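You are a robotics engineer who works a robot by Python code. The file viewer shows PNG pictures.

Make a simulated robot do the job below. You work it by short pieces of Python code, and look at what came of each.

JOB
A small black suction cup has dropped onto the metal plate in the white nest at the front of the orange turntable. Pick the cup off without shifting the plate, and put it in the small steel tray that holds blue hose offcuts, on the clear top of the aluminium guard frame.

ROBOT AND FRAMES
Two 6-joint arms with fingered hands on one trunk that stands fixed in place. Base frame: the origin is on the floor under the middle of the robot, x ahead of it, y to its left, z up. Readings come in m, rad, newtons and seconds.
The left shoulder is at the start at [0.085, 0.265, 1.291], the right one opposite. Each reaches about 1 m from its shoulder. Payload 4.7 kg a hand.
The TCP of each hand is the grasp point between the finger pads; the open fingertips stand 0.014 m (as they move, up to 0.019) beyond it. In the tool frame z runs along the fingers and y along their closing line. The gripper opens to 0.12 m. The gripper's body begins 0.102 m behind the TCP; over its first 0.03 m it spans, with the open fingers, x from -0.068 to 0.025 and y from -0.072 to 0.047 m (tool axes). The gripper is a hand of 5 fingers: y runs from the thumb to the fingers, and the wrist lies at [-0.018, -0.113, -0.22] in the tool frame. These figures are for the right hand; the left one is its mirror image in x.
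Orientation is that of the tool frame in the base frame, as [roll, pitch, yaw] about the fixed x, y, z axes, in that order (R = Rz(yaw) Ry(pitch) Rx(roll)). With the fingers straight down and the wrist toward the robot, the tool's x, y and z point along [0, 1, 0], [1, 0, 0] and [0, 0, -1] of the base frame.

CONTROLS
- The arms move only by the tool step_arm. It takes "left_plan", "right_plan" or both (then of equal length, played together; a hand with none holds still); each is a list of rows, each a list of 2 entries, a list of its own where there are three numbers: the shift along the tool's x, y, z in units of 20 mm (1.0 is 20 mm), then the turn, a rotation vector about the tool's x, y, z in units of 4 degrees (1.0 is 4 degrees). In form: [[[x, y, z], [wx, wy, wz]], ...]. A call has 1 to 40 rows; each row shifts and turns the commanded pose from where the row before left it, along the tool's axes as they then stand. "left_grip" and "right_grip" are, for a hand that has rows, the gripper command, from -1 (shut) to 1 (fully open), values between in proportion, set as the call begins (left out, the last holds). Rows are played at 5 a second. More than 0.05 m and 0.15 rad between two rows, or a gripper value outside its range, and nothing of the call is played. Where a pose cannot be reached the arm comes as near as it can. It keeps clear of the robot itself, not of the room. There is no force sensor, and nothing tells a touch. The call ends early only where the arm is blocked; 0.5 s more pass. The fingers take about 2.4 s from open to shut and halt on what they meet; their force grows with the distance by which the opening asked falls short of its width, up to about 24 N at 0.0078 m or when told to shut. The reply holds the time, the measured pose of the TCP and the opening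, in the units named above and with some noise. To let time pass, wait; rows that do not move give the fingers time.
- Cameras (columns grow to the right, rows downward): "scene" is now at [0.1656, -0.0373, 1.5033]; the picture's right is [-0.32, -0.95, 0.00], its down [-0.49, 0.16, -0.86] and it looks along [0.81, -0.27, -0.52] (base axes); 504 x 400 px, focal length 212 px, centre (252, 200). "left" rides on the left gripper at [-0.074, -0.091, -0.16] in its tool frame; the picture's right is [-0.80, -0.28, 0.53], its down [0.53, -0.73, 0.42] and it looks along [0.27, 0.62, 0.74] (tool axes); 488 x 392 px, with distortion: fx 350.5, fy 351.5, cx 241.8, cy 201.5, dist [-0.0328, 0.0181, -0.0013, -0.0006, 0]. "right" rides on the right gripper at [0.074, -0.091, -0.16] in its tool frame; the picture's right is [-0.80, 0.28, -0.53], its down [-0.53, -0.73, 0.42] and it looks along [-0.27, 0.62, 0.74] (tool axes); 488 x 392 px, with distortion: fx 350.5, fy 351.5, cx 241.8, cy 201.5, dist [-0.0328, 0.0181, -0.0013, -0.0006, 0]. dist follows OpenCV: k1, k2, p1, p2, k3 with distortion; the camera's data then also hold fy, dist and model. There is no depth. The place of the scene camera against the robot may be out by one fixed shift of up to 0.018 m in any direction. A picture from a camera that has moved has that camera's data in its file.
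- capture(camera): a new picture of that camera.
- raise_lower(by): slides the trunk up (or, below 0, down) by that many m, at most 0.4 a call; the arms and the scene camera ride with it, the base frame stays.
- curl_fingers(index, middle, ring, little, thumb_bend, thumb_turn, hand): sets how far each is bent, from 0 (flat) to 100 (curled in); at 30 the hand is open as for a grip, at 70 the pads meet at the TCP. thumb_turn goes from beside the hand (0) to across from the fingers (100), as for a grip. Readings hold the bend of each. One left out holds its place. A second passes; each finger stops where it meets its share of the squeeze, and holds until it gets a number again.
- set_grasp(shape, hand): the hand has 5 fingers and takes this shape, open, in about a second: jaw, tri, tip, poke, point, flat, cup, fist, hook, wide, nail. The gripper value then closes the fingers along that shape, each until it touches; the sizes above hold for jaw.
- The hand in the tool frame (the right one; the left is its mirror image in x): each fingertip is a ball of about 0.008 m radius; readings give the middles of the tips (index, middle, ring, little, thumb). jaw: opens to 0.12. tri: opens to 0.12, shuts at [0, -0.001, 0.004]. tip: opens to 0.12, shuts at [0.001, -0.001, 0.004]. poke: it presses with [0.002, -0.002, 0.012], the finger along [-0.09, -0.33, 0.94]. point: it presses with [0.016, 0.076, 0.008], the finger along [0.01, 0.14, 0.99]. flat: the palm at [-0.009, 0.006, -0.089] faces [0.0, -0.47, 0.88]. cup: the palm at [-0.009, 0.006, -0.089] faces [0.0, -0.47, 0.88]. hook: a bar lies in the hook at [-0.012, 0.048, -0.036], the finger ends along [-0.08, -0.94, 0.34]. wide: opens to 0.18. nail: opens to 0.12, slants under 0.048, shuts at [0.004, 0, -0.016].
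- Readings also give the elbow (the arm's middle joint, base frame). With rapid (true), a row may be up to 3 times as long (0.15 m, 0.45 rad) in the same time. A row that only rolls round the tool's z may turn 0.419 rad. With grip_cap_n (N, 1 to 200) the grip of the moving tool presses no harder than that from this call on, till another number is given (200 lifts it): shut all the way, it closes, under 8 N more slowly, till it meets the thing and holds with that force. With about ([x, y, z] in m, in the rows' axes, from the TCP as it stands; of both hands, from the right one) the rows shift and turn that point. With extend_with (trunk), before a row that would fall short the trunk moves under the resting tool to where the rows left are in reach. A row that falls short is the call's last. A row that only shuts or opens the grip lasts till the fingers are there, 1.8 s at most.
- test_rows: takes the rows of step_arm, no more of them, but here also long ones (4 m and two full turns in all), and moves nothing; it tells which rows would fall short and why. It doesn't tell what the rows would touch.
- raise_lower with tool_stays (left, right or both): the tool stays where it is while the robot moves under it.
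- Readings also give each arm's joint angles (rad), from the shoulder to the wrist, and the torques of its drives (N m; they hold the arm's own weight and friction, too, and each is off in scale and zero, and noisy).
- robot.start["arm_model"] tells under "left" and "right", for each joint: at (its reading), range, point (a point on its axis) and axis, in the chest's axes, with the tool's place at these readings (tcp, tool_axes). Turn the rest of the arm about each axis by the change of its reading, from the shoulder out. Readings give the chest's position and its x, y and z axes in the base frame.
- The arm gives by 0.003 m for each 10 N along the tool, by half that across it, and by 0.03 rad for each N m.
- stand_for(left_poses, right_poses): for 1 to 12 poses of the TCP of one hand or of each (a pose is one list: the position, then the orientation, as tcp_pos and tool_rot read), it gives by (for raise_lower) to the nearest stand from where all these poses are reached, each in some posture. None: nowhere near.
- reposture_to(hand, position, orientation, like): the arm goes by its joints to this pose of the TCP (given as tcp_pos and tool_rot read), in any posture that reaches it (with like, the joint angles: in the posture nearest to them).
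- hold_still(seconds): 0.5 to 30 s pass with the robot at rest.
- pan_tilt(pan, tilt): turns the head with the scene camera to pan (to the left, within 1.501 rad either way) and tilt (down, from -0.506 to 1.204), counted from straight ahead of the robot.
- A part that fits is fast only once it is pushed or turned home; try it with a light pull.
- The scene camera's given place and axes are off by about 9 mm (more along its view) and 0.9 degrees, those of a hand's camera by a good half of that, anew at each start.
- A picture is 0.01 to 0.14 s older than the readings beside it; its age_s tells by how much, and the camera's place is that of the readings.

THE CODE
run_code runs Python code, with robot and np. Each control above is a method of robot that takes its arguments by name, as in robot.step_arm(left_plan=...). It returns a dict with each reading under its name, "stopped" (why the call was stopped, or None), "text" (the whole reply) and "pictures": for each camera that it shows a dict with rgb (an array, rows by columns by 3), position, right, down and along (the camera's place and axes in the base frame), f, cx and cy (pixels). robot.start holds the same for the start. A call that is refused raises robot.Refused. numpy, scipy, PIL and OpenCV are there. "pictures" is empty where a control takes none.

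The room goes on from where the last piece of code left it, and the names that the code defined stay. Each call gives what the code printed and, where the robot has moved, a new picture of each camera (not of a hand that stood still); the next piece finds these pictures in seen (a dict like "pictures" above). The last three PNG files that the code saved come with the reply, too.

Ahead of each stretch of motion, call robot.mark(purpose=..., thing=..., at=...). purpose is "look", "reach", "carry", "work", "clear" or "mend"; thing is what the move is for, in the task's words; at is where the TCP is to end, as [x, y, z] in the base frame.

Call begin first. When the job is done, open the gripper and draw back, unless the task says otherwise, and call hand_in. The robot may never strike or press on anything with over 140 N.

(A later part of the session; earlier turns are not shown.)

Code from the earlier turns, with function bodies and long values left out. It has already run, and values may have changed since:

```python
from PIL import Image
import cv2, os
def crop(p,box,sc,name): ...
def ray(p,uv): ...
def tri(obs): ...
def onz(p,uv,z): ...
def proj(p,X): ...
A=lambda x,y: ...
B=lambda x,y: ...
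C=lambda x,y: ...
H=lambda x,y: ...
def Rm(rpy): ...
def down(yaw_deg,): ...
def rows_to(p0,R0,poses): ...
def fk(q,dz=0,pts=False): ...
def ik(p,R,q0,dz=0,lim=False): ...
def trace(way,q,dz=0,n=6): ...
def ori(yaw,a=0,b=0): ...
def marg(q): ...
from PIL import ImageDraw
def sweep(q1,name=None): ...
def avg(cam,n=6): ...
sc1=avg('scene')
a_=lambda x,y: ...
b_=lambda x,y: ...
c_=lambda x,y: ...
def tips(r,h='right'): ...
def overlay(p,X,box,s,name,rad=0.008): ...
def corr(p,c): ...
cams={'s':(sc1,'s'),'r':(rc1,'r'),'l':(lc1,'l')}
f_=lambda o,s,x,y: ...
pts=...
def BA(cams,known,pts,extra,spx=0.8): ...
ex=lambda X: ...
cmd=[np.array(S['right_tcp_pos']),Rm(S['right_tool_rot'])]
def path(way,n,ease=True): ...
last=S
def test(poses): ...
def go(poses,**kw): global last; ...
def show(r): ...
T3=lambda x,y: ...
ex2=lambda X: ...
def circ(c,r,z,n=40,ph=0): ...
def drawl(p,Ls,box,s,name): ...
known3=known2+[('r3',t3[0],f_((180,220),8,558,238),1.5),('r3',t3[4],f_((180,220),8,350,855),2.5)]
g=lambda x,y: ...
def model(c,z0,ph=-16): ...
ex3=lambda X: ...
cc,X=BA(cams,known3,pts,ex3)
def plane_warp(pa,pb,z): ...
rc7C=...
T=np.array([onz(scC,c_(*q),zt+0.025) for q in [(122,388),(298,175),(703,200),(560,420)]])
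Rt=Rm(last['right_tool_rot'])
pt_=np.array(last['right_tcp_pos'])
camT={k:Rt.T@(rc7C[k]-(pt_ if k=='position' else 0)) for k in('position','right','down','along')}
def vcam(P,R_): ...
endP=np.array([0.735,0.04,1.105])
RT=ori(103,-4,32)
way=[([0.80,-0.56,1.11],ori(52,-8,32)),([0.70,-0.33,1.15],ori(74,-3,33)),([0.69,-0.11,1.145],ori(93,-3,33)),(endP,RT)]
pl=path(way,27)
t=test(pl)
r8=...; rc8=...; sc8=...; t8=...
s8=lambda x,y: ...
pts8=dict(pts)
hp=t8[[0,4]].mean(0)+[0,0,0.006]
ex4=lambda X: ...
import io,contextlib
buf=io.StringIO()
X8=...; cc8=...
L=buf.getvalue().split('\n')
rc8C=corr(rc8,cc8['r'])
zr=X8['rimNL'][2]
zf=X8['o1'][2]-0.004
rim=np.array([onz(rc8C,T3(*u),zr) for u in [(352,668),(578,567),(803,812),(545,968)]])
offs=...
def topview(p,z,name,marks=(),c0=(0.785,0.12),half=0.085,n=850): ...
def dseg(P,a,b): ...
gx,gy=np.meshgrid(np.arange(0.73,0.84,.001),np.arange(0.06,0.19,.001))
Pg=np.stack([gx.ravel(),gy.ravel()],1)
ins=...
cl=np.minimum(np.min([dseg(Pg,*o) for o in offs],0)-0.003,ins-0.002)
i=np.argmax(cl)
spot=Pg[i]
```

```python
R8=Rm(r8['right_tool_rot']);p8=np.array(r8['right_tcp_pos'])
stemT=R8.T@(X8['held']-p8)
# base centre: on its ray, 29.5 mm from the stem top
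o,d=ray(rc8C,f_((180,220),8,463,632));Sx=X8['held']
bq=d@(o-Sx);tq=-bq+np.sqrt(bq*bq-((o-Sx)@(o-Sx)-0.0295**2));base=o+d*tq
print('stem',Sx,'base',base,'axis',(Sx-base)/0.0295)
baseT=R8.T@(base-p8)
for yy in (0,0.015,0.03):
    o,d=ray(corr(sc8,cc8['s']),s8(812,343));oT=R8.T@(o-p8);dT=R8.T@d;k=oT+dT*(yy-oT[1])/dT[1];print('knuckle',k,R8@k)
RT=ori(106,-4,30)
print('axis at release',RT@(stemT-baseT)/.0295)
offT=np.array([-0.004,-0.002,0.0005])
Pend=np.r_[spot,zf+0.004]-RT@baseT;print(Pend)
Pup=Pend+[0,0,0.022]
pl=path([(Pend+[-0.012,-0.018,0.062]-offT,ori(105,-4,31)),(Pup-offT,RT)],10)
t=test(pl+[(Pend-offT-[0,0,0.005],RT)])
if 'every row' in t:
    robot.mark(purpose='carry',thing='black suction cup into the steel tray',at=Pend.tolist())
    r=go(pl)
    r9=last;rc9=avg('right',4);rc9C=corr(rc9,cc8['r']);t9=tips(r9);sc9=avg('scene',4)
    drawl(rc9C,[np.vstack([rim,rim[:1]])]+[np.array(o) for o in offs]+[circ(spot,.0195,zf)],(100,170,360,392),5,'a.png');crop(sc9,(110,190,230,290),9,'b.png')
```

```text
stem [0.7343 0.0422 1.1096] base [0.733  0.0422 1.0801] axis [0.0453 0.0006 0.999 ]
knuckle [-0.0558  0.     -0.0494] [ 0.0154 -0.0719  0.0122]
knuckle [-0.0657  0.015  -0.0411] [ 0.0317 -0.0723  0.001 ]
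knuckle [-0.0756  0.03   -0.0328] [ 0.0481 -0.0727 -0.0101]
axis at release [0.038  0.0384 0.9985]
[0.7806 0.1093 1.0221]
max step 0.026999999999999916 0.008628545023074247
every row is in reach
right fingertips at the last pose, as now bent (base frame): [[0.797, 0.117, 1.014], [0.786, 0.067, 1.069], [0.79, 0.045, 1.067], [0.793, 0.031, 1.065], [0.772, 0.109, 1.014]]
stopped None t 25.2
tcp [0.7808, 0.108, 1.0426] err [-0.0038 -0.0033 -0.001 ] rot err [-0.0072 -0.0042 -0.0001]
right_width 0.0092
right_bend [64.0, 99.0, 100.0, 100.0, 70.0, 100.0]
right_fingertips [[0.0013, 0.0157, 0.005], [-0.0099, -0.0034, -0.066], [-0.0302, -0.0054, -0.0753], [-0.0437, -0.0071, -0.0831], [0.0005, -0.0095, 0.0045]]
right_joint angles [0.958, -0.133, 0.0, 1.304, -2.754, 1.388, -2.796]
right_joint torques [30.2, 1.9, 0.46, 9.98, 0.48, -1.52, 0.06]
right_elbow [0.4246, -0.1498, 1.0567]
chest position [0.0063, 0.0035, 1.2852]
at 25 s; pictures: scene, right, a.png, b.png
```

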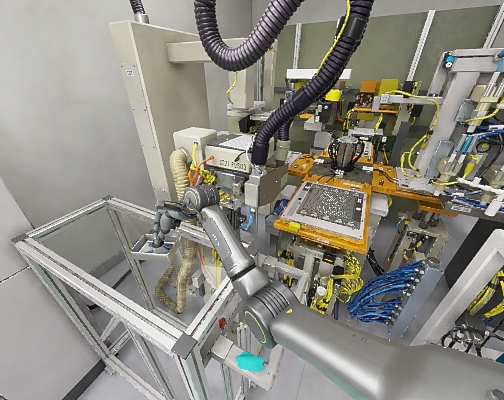

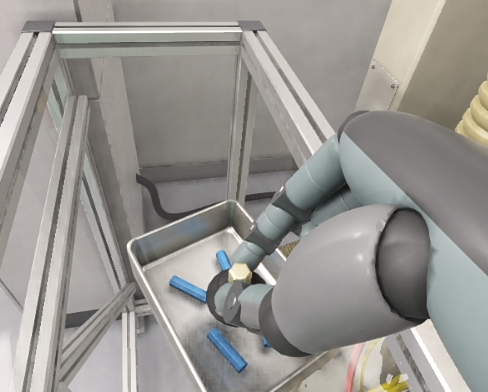

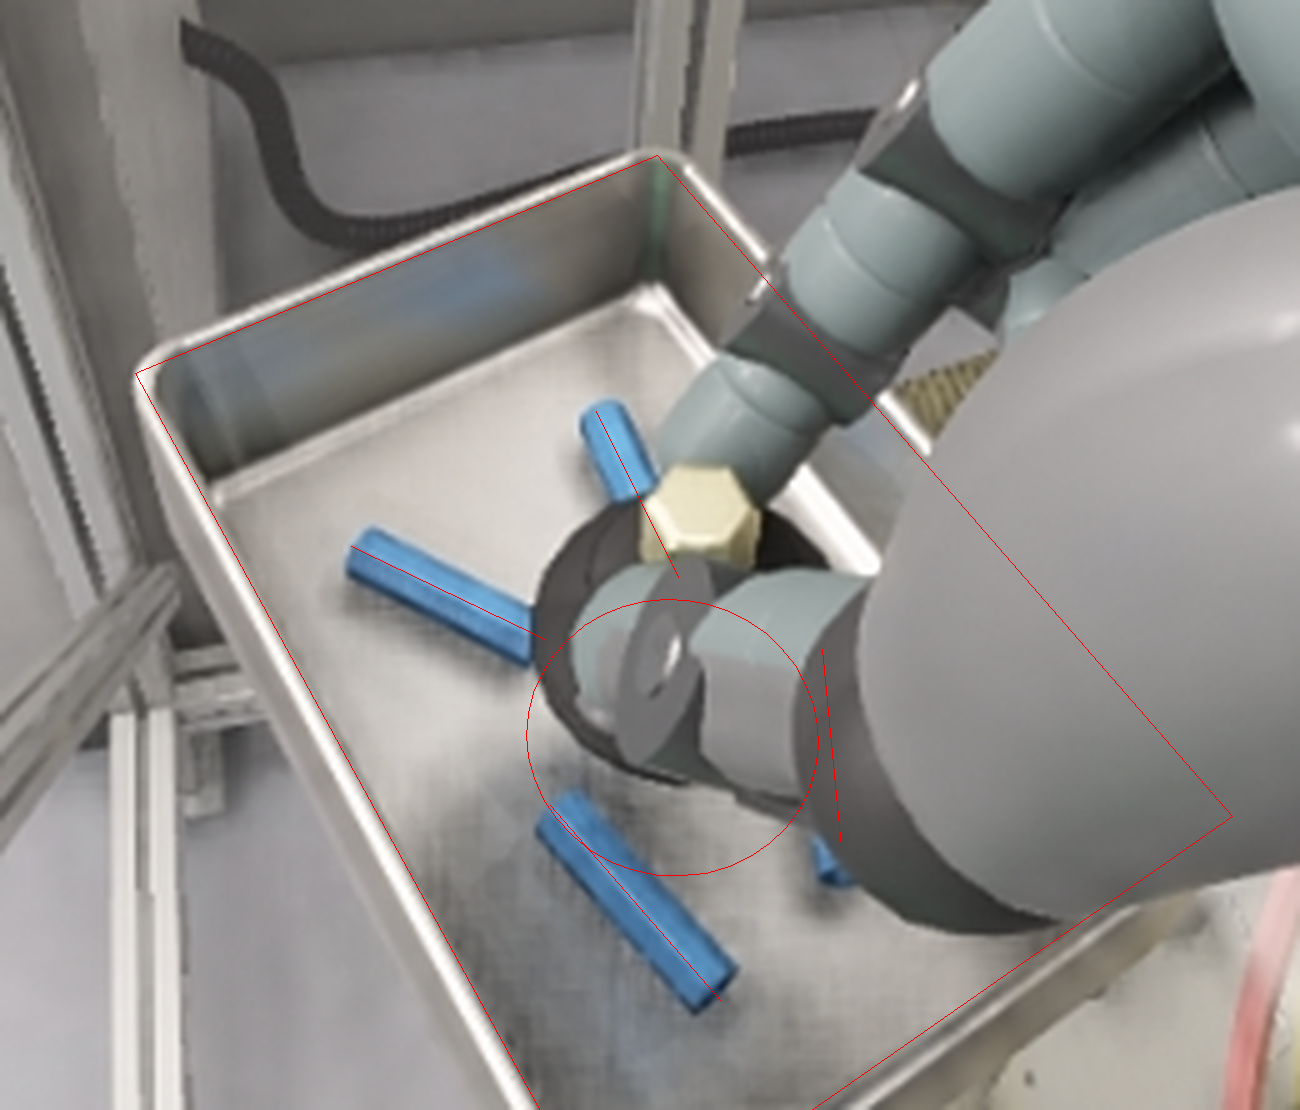

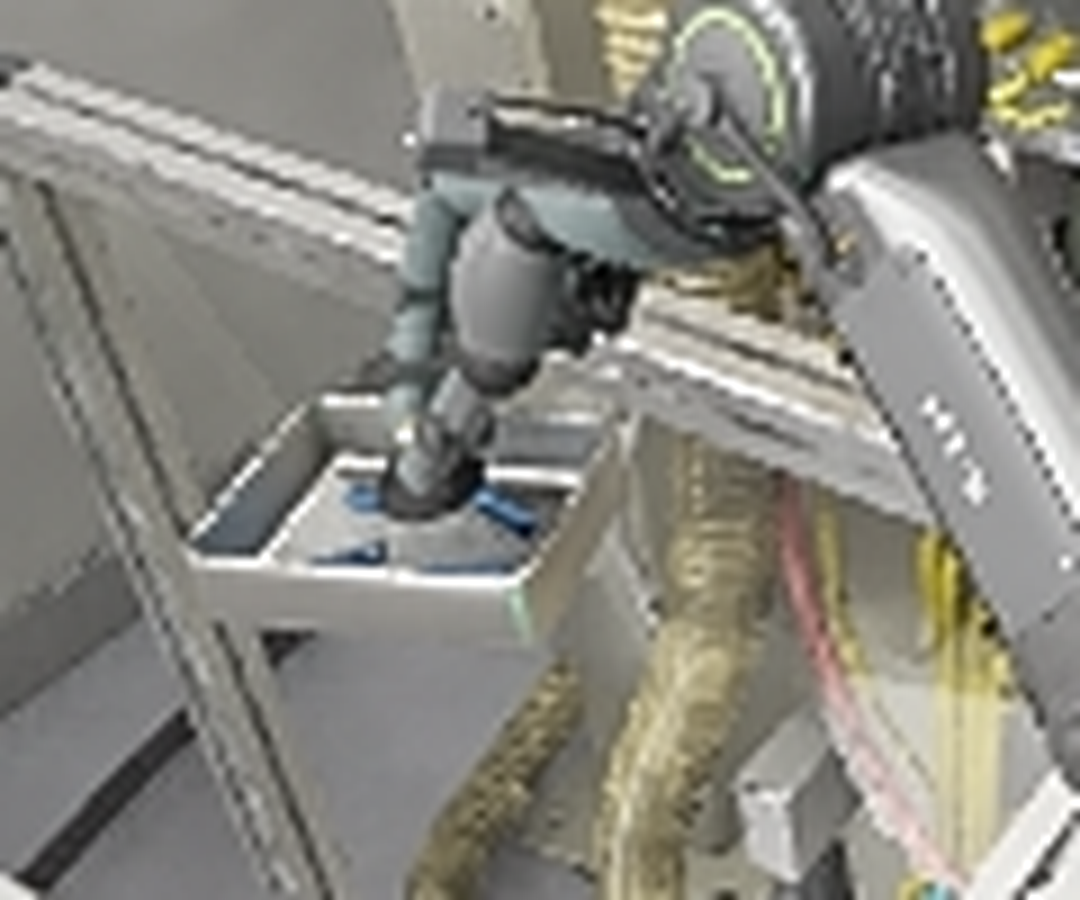

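```python
n9=lambda x,y:f_((100,170),5,x,y)
Q=[tri([(rc8C,T3(*a)),(rc9C,n9(*b))]) for a,b in [((452,741),(360,552)),((558,680),(602,412)),((537,836),(560,812)),((600,901),(716,990))]]
for q in Q:print(q)
zf2=np.mean([q[0][2] for q in Q])-0.004
b9=np.array(r9['right_tcp_pos'])+Rm(r9['right_tool_rot'])@baseT
print('floor',zf2,'cup base now',b9)
zfl=np.clip((zf2+zf)/2,zf-0.003,zf+0.003)
dlt=np.r_[spot+[0.0005,0.0005],zfl+0.0035]-b9;print(dlt)
robot.mark(purpose='carry',thing='black suction cup into the steel tray',at=(np.array(r9['right_tcp_pos'])+dlt).tolist())
r=go(path([(cmd[0]+dlt,RT)],5))
r10=last;rc10=avg('right',3);rc10C=corr(rc10,cc8['r']);sc10=avg('scene',3)
drawl(rc10C,[np.vstack([rim,rim[:1]])]+[np.array(o) for o in offs]+[circ(spot,.0195,zf)],(100,150,360,392),5,'a.png');crop(sc10,(110,190,230,290),9,'b.png')
```

```text
(array([0.7773, 0.1612, 1.0001]), [0.0001, 0.0001])
(array([0.8158, 0.1473, 0.9999]), [0.0001, 0.0001])
(array([0.7632, 0.1177, 0.9989]), [0.0, 0.0])
(array([0.7566, 0.0905, 0.9957]), [0.0003, 0.0003])
floor 0.9946648531085546 cup base now [0.7834 0.1116 1.0173]
[ 0.0001  0.0019 -0.0201]
stopped None t 26.7
tcp [0.7829, 0.1122, 1.0221] err [-0.0018 -0.001  -0.0015] rot err [-0.0077 -0.0034  0.0026]
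right_width 0.0092
right_bend [64.0, 99.0, 100.0, 100.0, 70.0, 100.0]
right_fingertips [[0.0013, 0.0157, 0.005], [-0.0099, -0.0034, -0.066], [-0.0302, -0.0054, -0.0753], [-0.0437, -0.0071, -0.0831], [0.0005, -0.0095, 0.0045]]
right_joint angles [0.935, -0.143, 0.0, 1.279, -2.763, 1.349, -2.819]
right_joint torques [30.94, 0.51, 0.59, 10.0, 0.53, -1.5, -0.02]
right_elbow [0.4177, -0.1479, 1.0449]
chest position [0.0063, 0.0034, 1.2852]
at 27 s; pictures: scene, right, a.png, b.png
```

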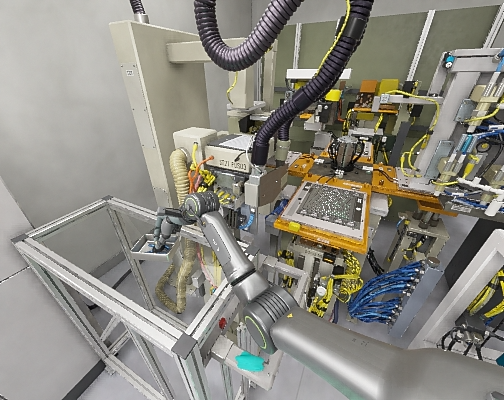

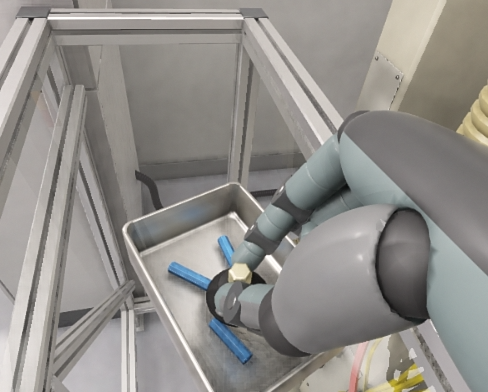

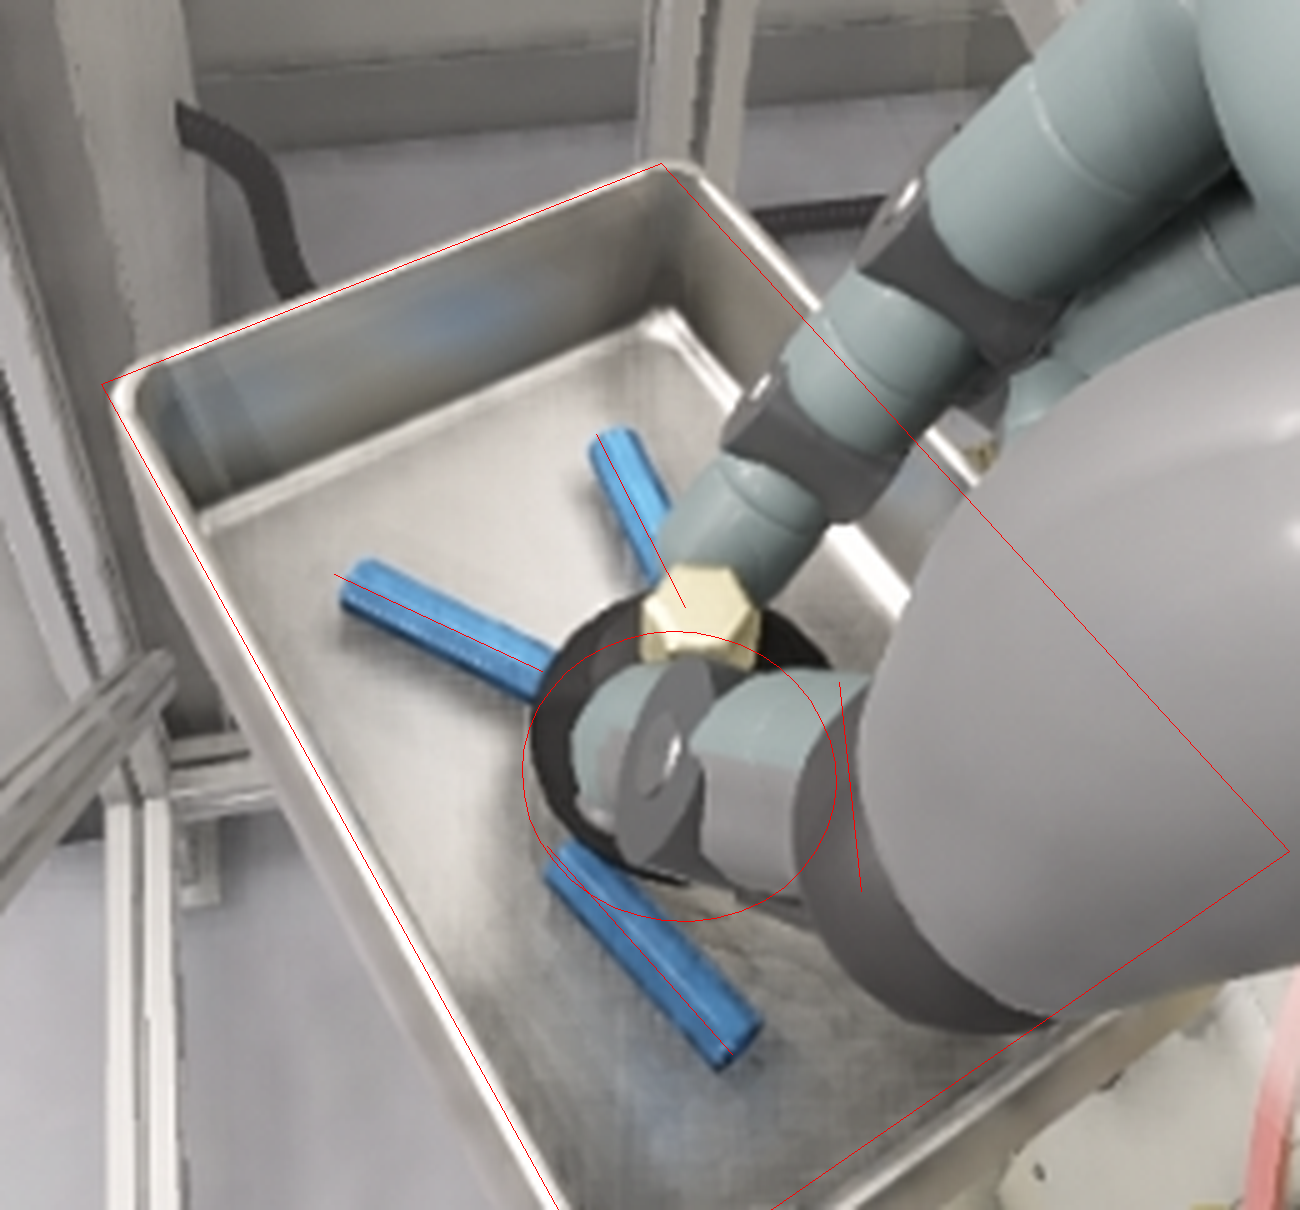

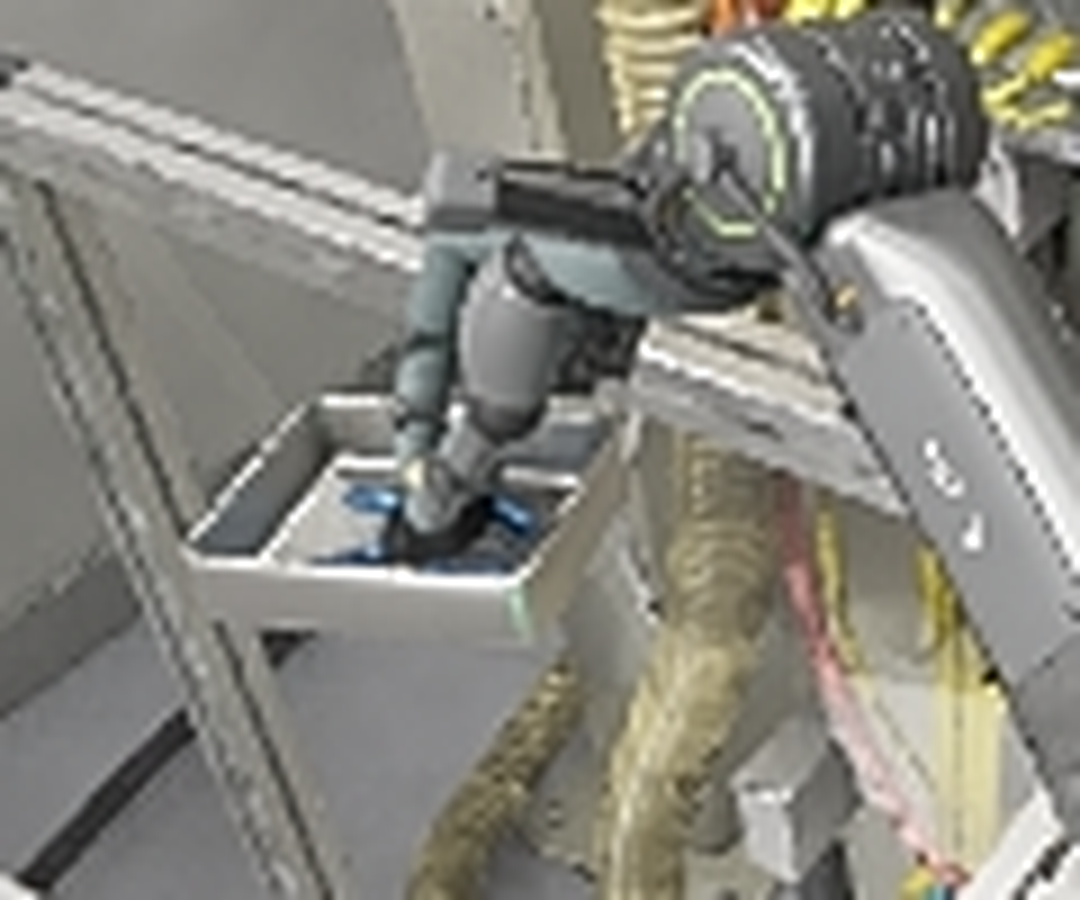

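```python
upP=cmd[0]+[-0.004,-0.006,0.06]
pl=[(cmd[0].copy(),RT)]*4+path([(cmd[0]+[0,0,0.025],RT),(upP,RT)],6)
t=test(pl)
if 'every row' in t:
    robot.mark(purpose='clear',thing='black suction cup',at=upP.tolist())
    r=go(pl,right_grip=0.03/0.06-1)
    rc11=avg('right',3);sc11=avg('scene',3)
    crop(rc11,(100,170,360,392),5,'a.png');crop(sc11,(110,190,230,290),9,'b.png')
```

```text
max step 0.01516147058299497 1.7974528175139994e-16
every row is in reach
right fingertips at the last pose, as now bent (base frame): [[0.792, 0.113, 1.081], [0.782, 0.064, 1.135], [0.786, 0.042, 1.133], [0.789, 0.027, 1.132], [0.767, 0.106, 1.08]]
stopped None t 30.2
tcp [0.7776, 0.1053, 1.0828] err [-0.0031 -0.0019 -0.0008] rot err [ 0.0003 -0.004  -0.0027]
right_width 0.0291
right_bend [59.0, 93.0, 95.0, 96.0, 60.0, 100.0]
right_fingertips [[0.0, 0.0236, 0.0052], [-0.0099, -0.0051, -0.0558], [-0.03, -0.008, -0.0655], [-0.0428, -0.0101, -0.0738], [0.0003, -0.0239, 0.0039]]
right_joint angles [1.009, -0.11, 0.0, 1.339, -2.73, 1.459, -2.756]
right_joint torques [31.4, 2.19, 0.31, 9.2, 0.54, -1.41, 0.01]
right_elbow [0.4358, -0.1548, 1.0733]
chest position [0.0063, 0.0034, 1.2852]
at 30 s; pictures: scene, right, a.png, b.png
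```

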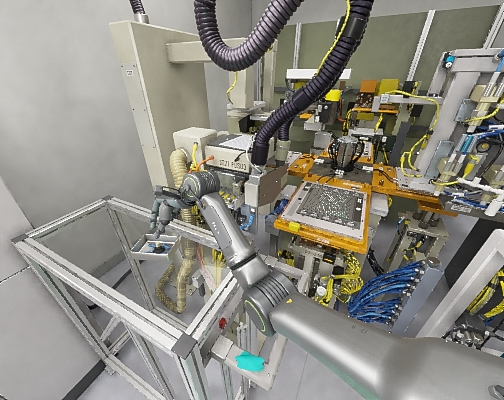

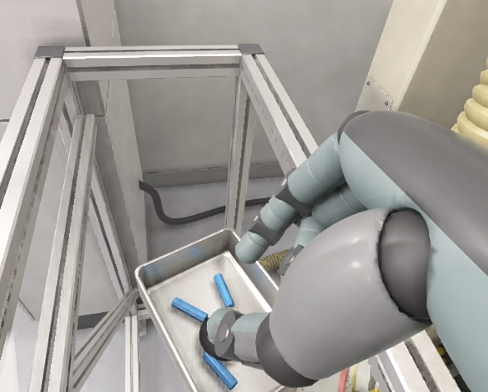

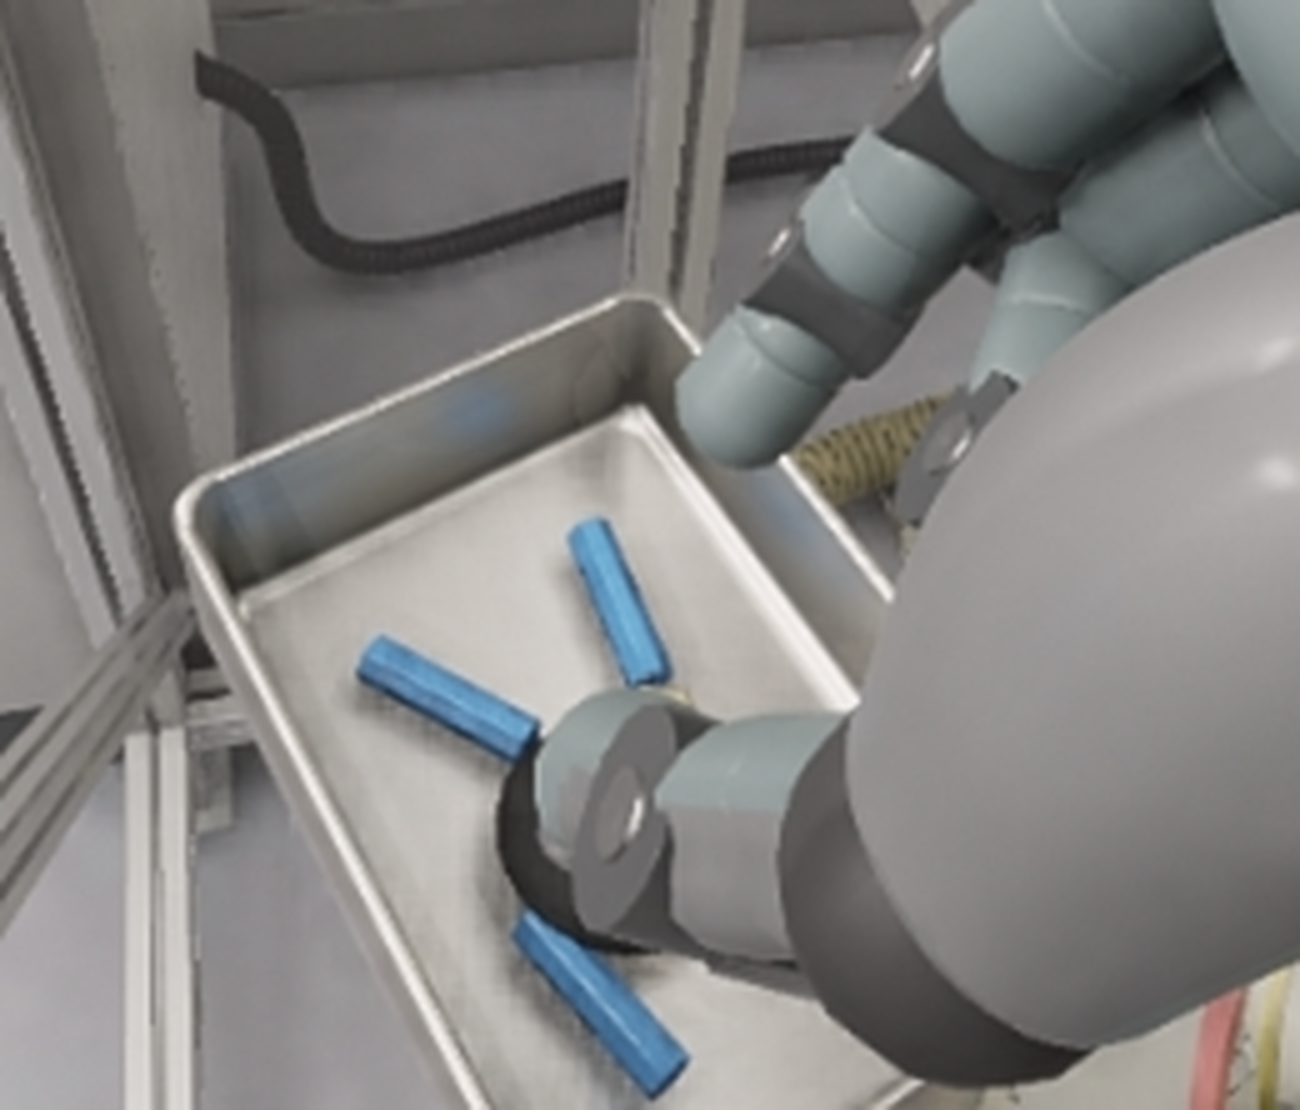

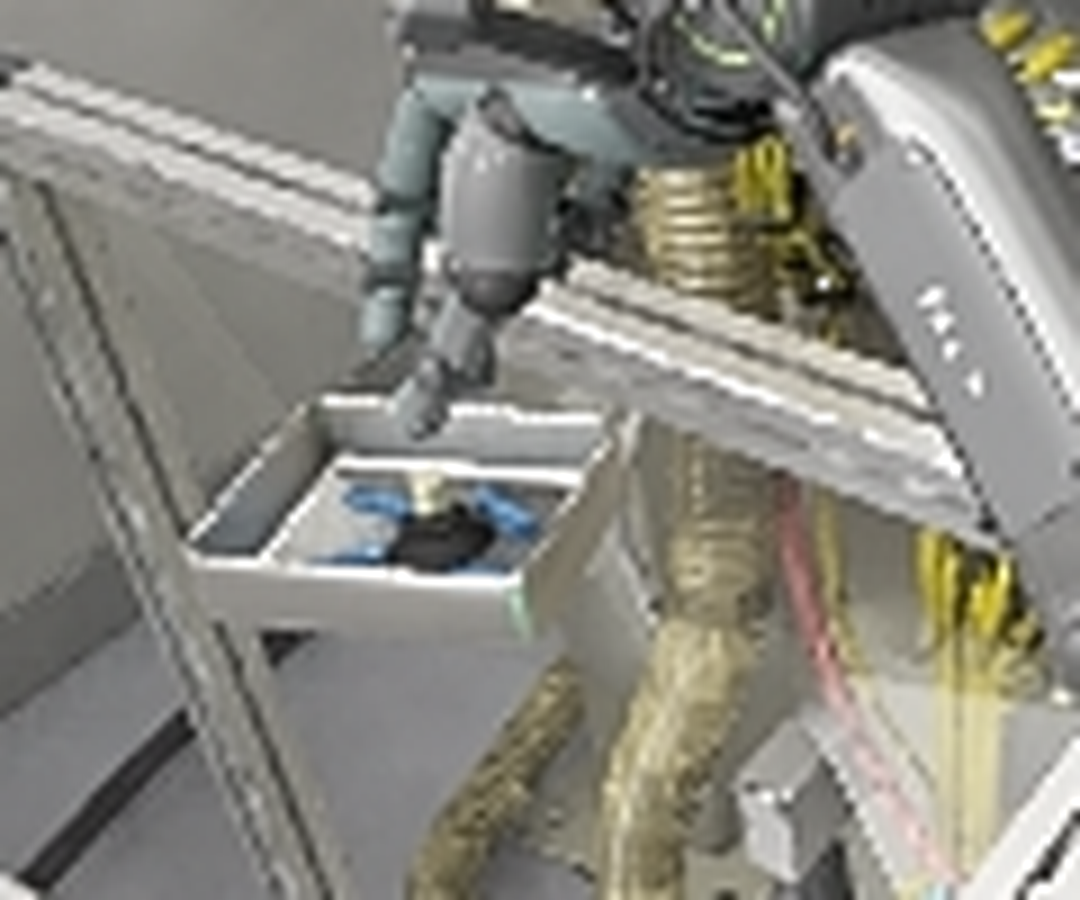

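```python
back=np.array([0.70,-0.04,1.17])
pl=path([(back,ori(98,-4,31))],9)
t=test(pl)
if 'every row' in t:
    robot.mark(purpose='clear',thing='steel tray',at=back.tolist())
    r=go(pl,right_grip=1)
    rc12=avg('right',3);sc12=avg('scene',5)
    crop(rc12,(60,130,300,340),5,'a.png')
    im=Image.new('RGB',(1440,1200))
    for i,p in enumerate((sc1,sc12)):
        im.paste(Image.fromarray(p['rgb']).crop((270,175,380,250)).resize((880,600),Image.LANCZOS),(0,600*i))
        im.paste(Image.fromarray(p['rgb']).crop((120,210,190,285)).resize((560,600),Image.LANCZOS),(880,600*i))
    im.save('b.png')
```

```text
max step 0.029369811363351716 0.02169966828782406
every row is in reach
right fingertips at the last pose, as now bent (base frame): [[0.72, -0.036, 1.167], [0.694, -0.08, 1.212], [0.694, -0.102, 1.21], [0.694, -0.118, 1.21], [0.673, -0.043, 1.164]]
stopped None t 32.4
tcp [0.6976, -0.0423, 1.169] err [-0.0024 -0.0023 -0.001 ] rot err [-0.0043 -0.0003 -0.0032]
right_width 0.1161
right_bend [32.0, 93.0, 95.0, 96.0, 31.0, 97.0]
right_fingertips [[0.0006, 0.0627, 0.0043], [-0.0099, -0.0051, -0.0558], [-0.03, -0.008, -0.0655], [-0.0428, -0.0101, -0.0738], [0.0002, -0.0689, 0.0029]]
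right_joint angles [0.923, 0.14, 0.0, 1.88, -2.553, 1.84, -2.456]
right_joint torques [29.64, 4.77, 0.0, 5.23, 0.16, -1.53, 0.02]
right_elbow [0.4448, -0.2665, 1.056]
chest position [0.0049, 0.0022, 1.2855]
at 32 s; pictures: scene, right, a.png, b.png
```

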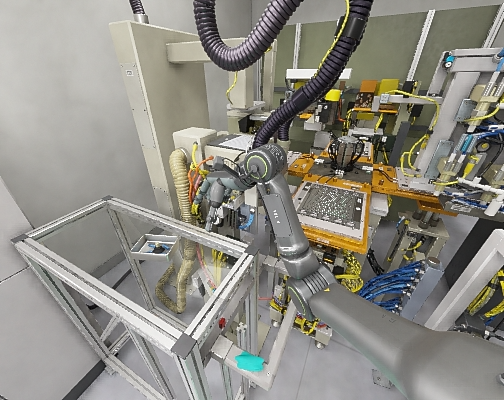

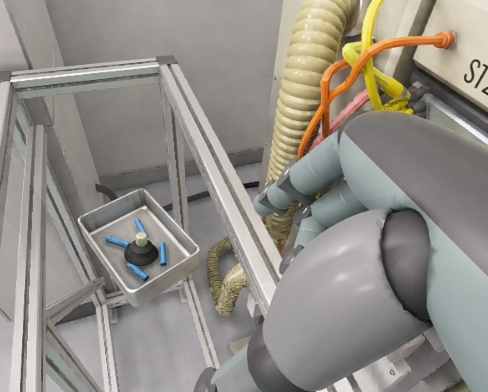

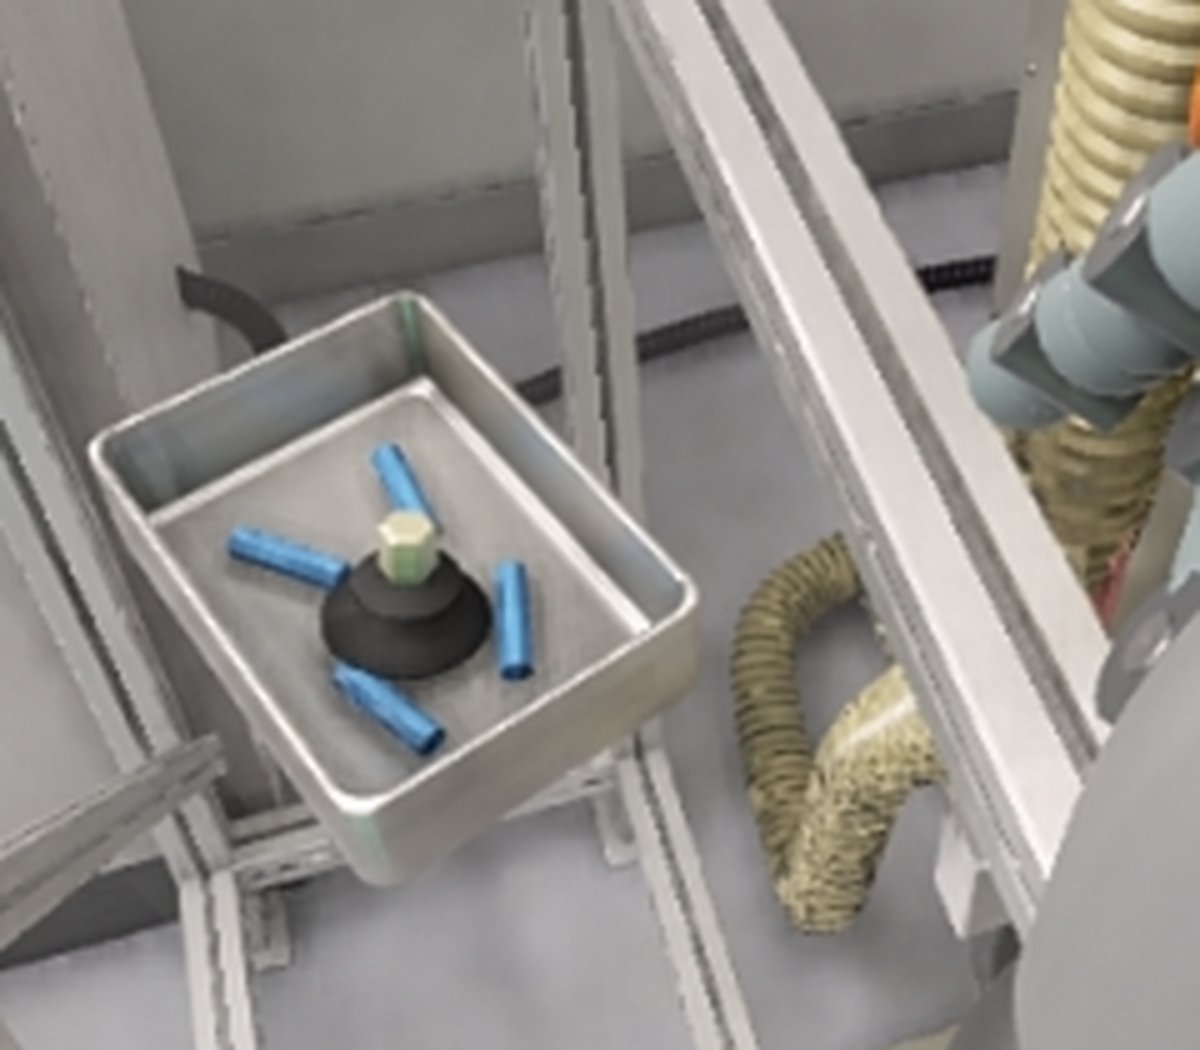

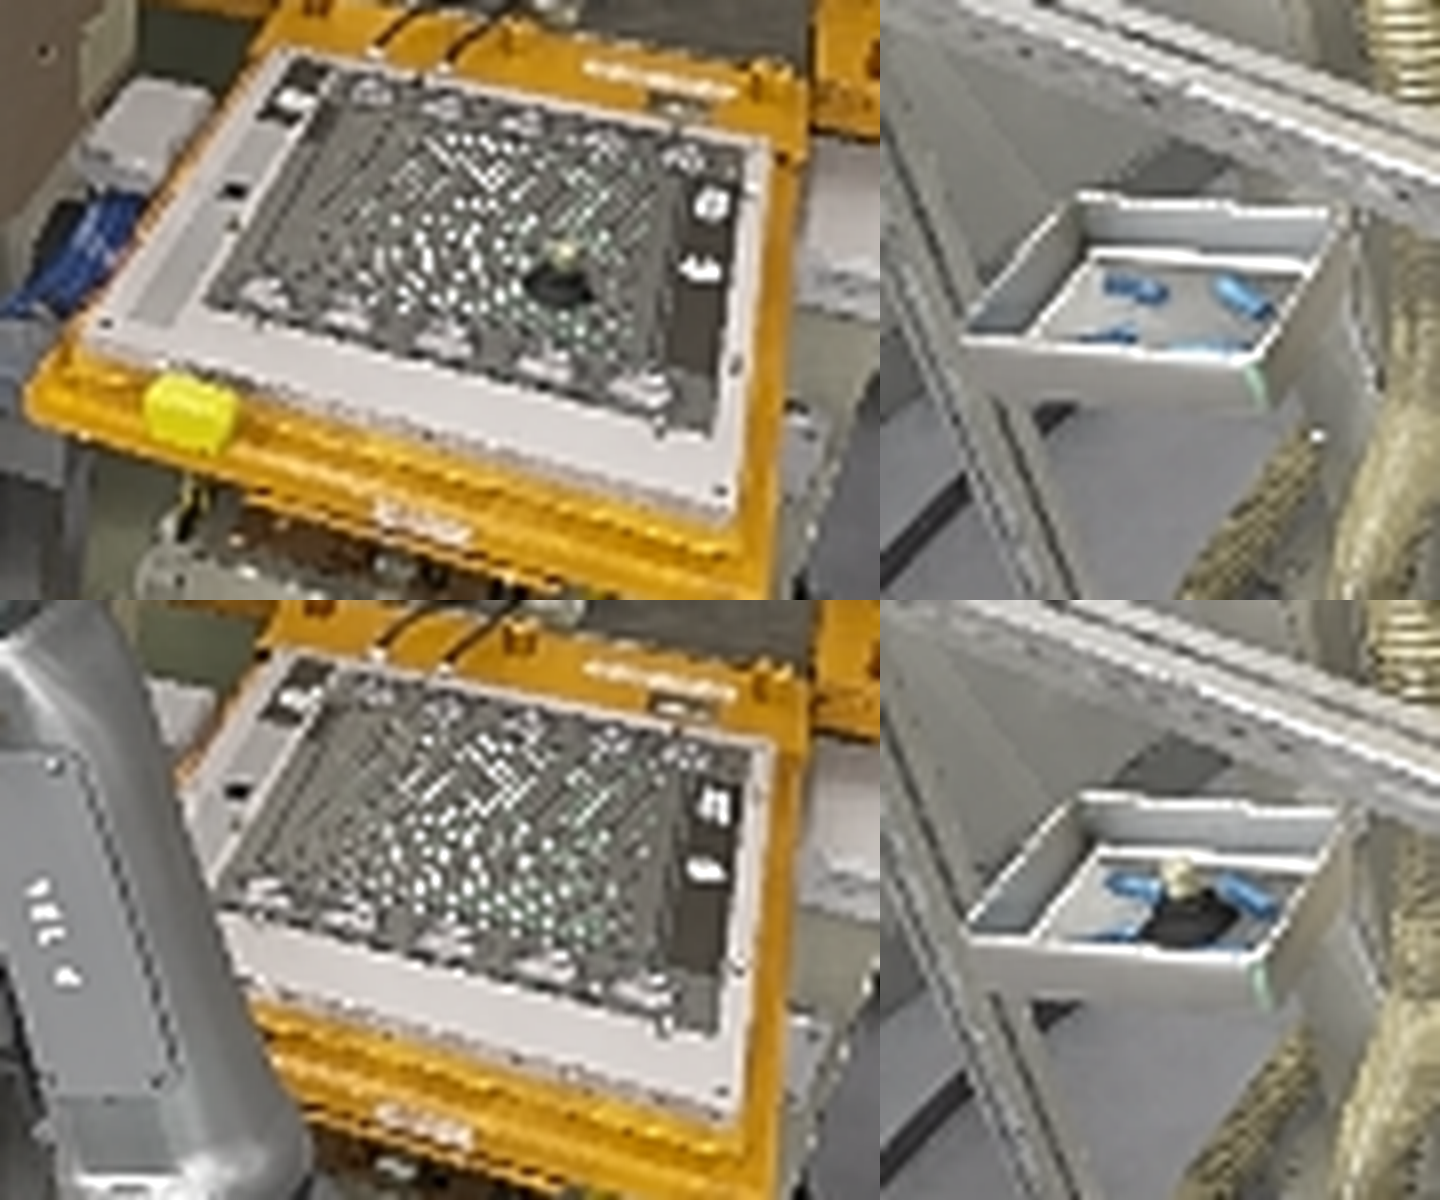

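Request:
hand_in()

```text
Handed in.
```

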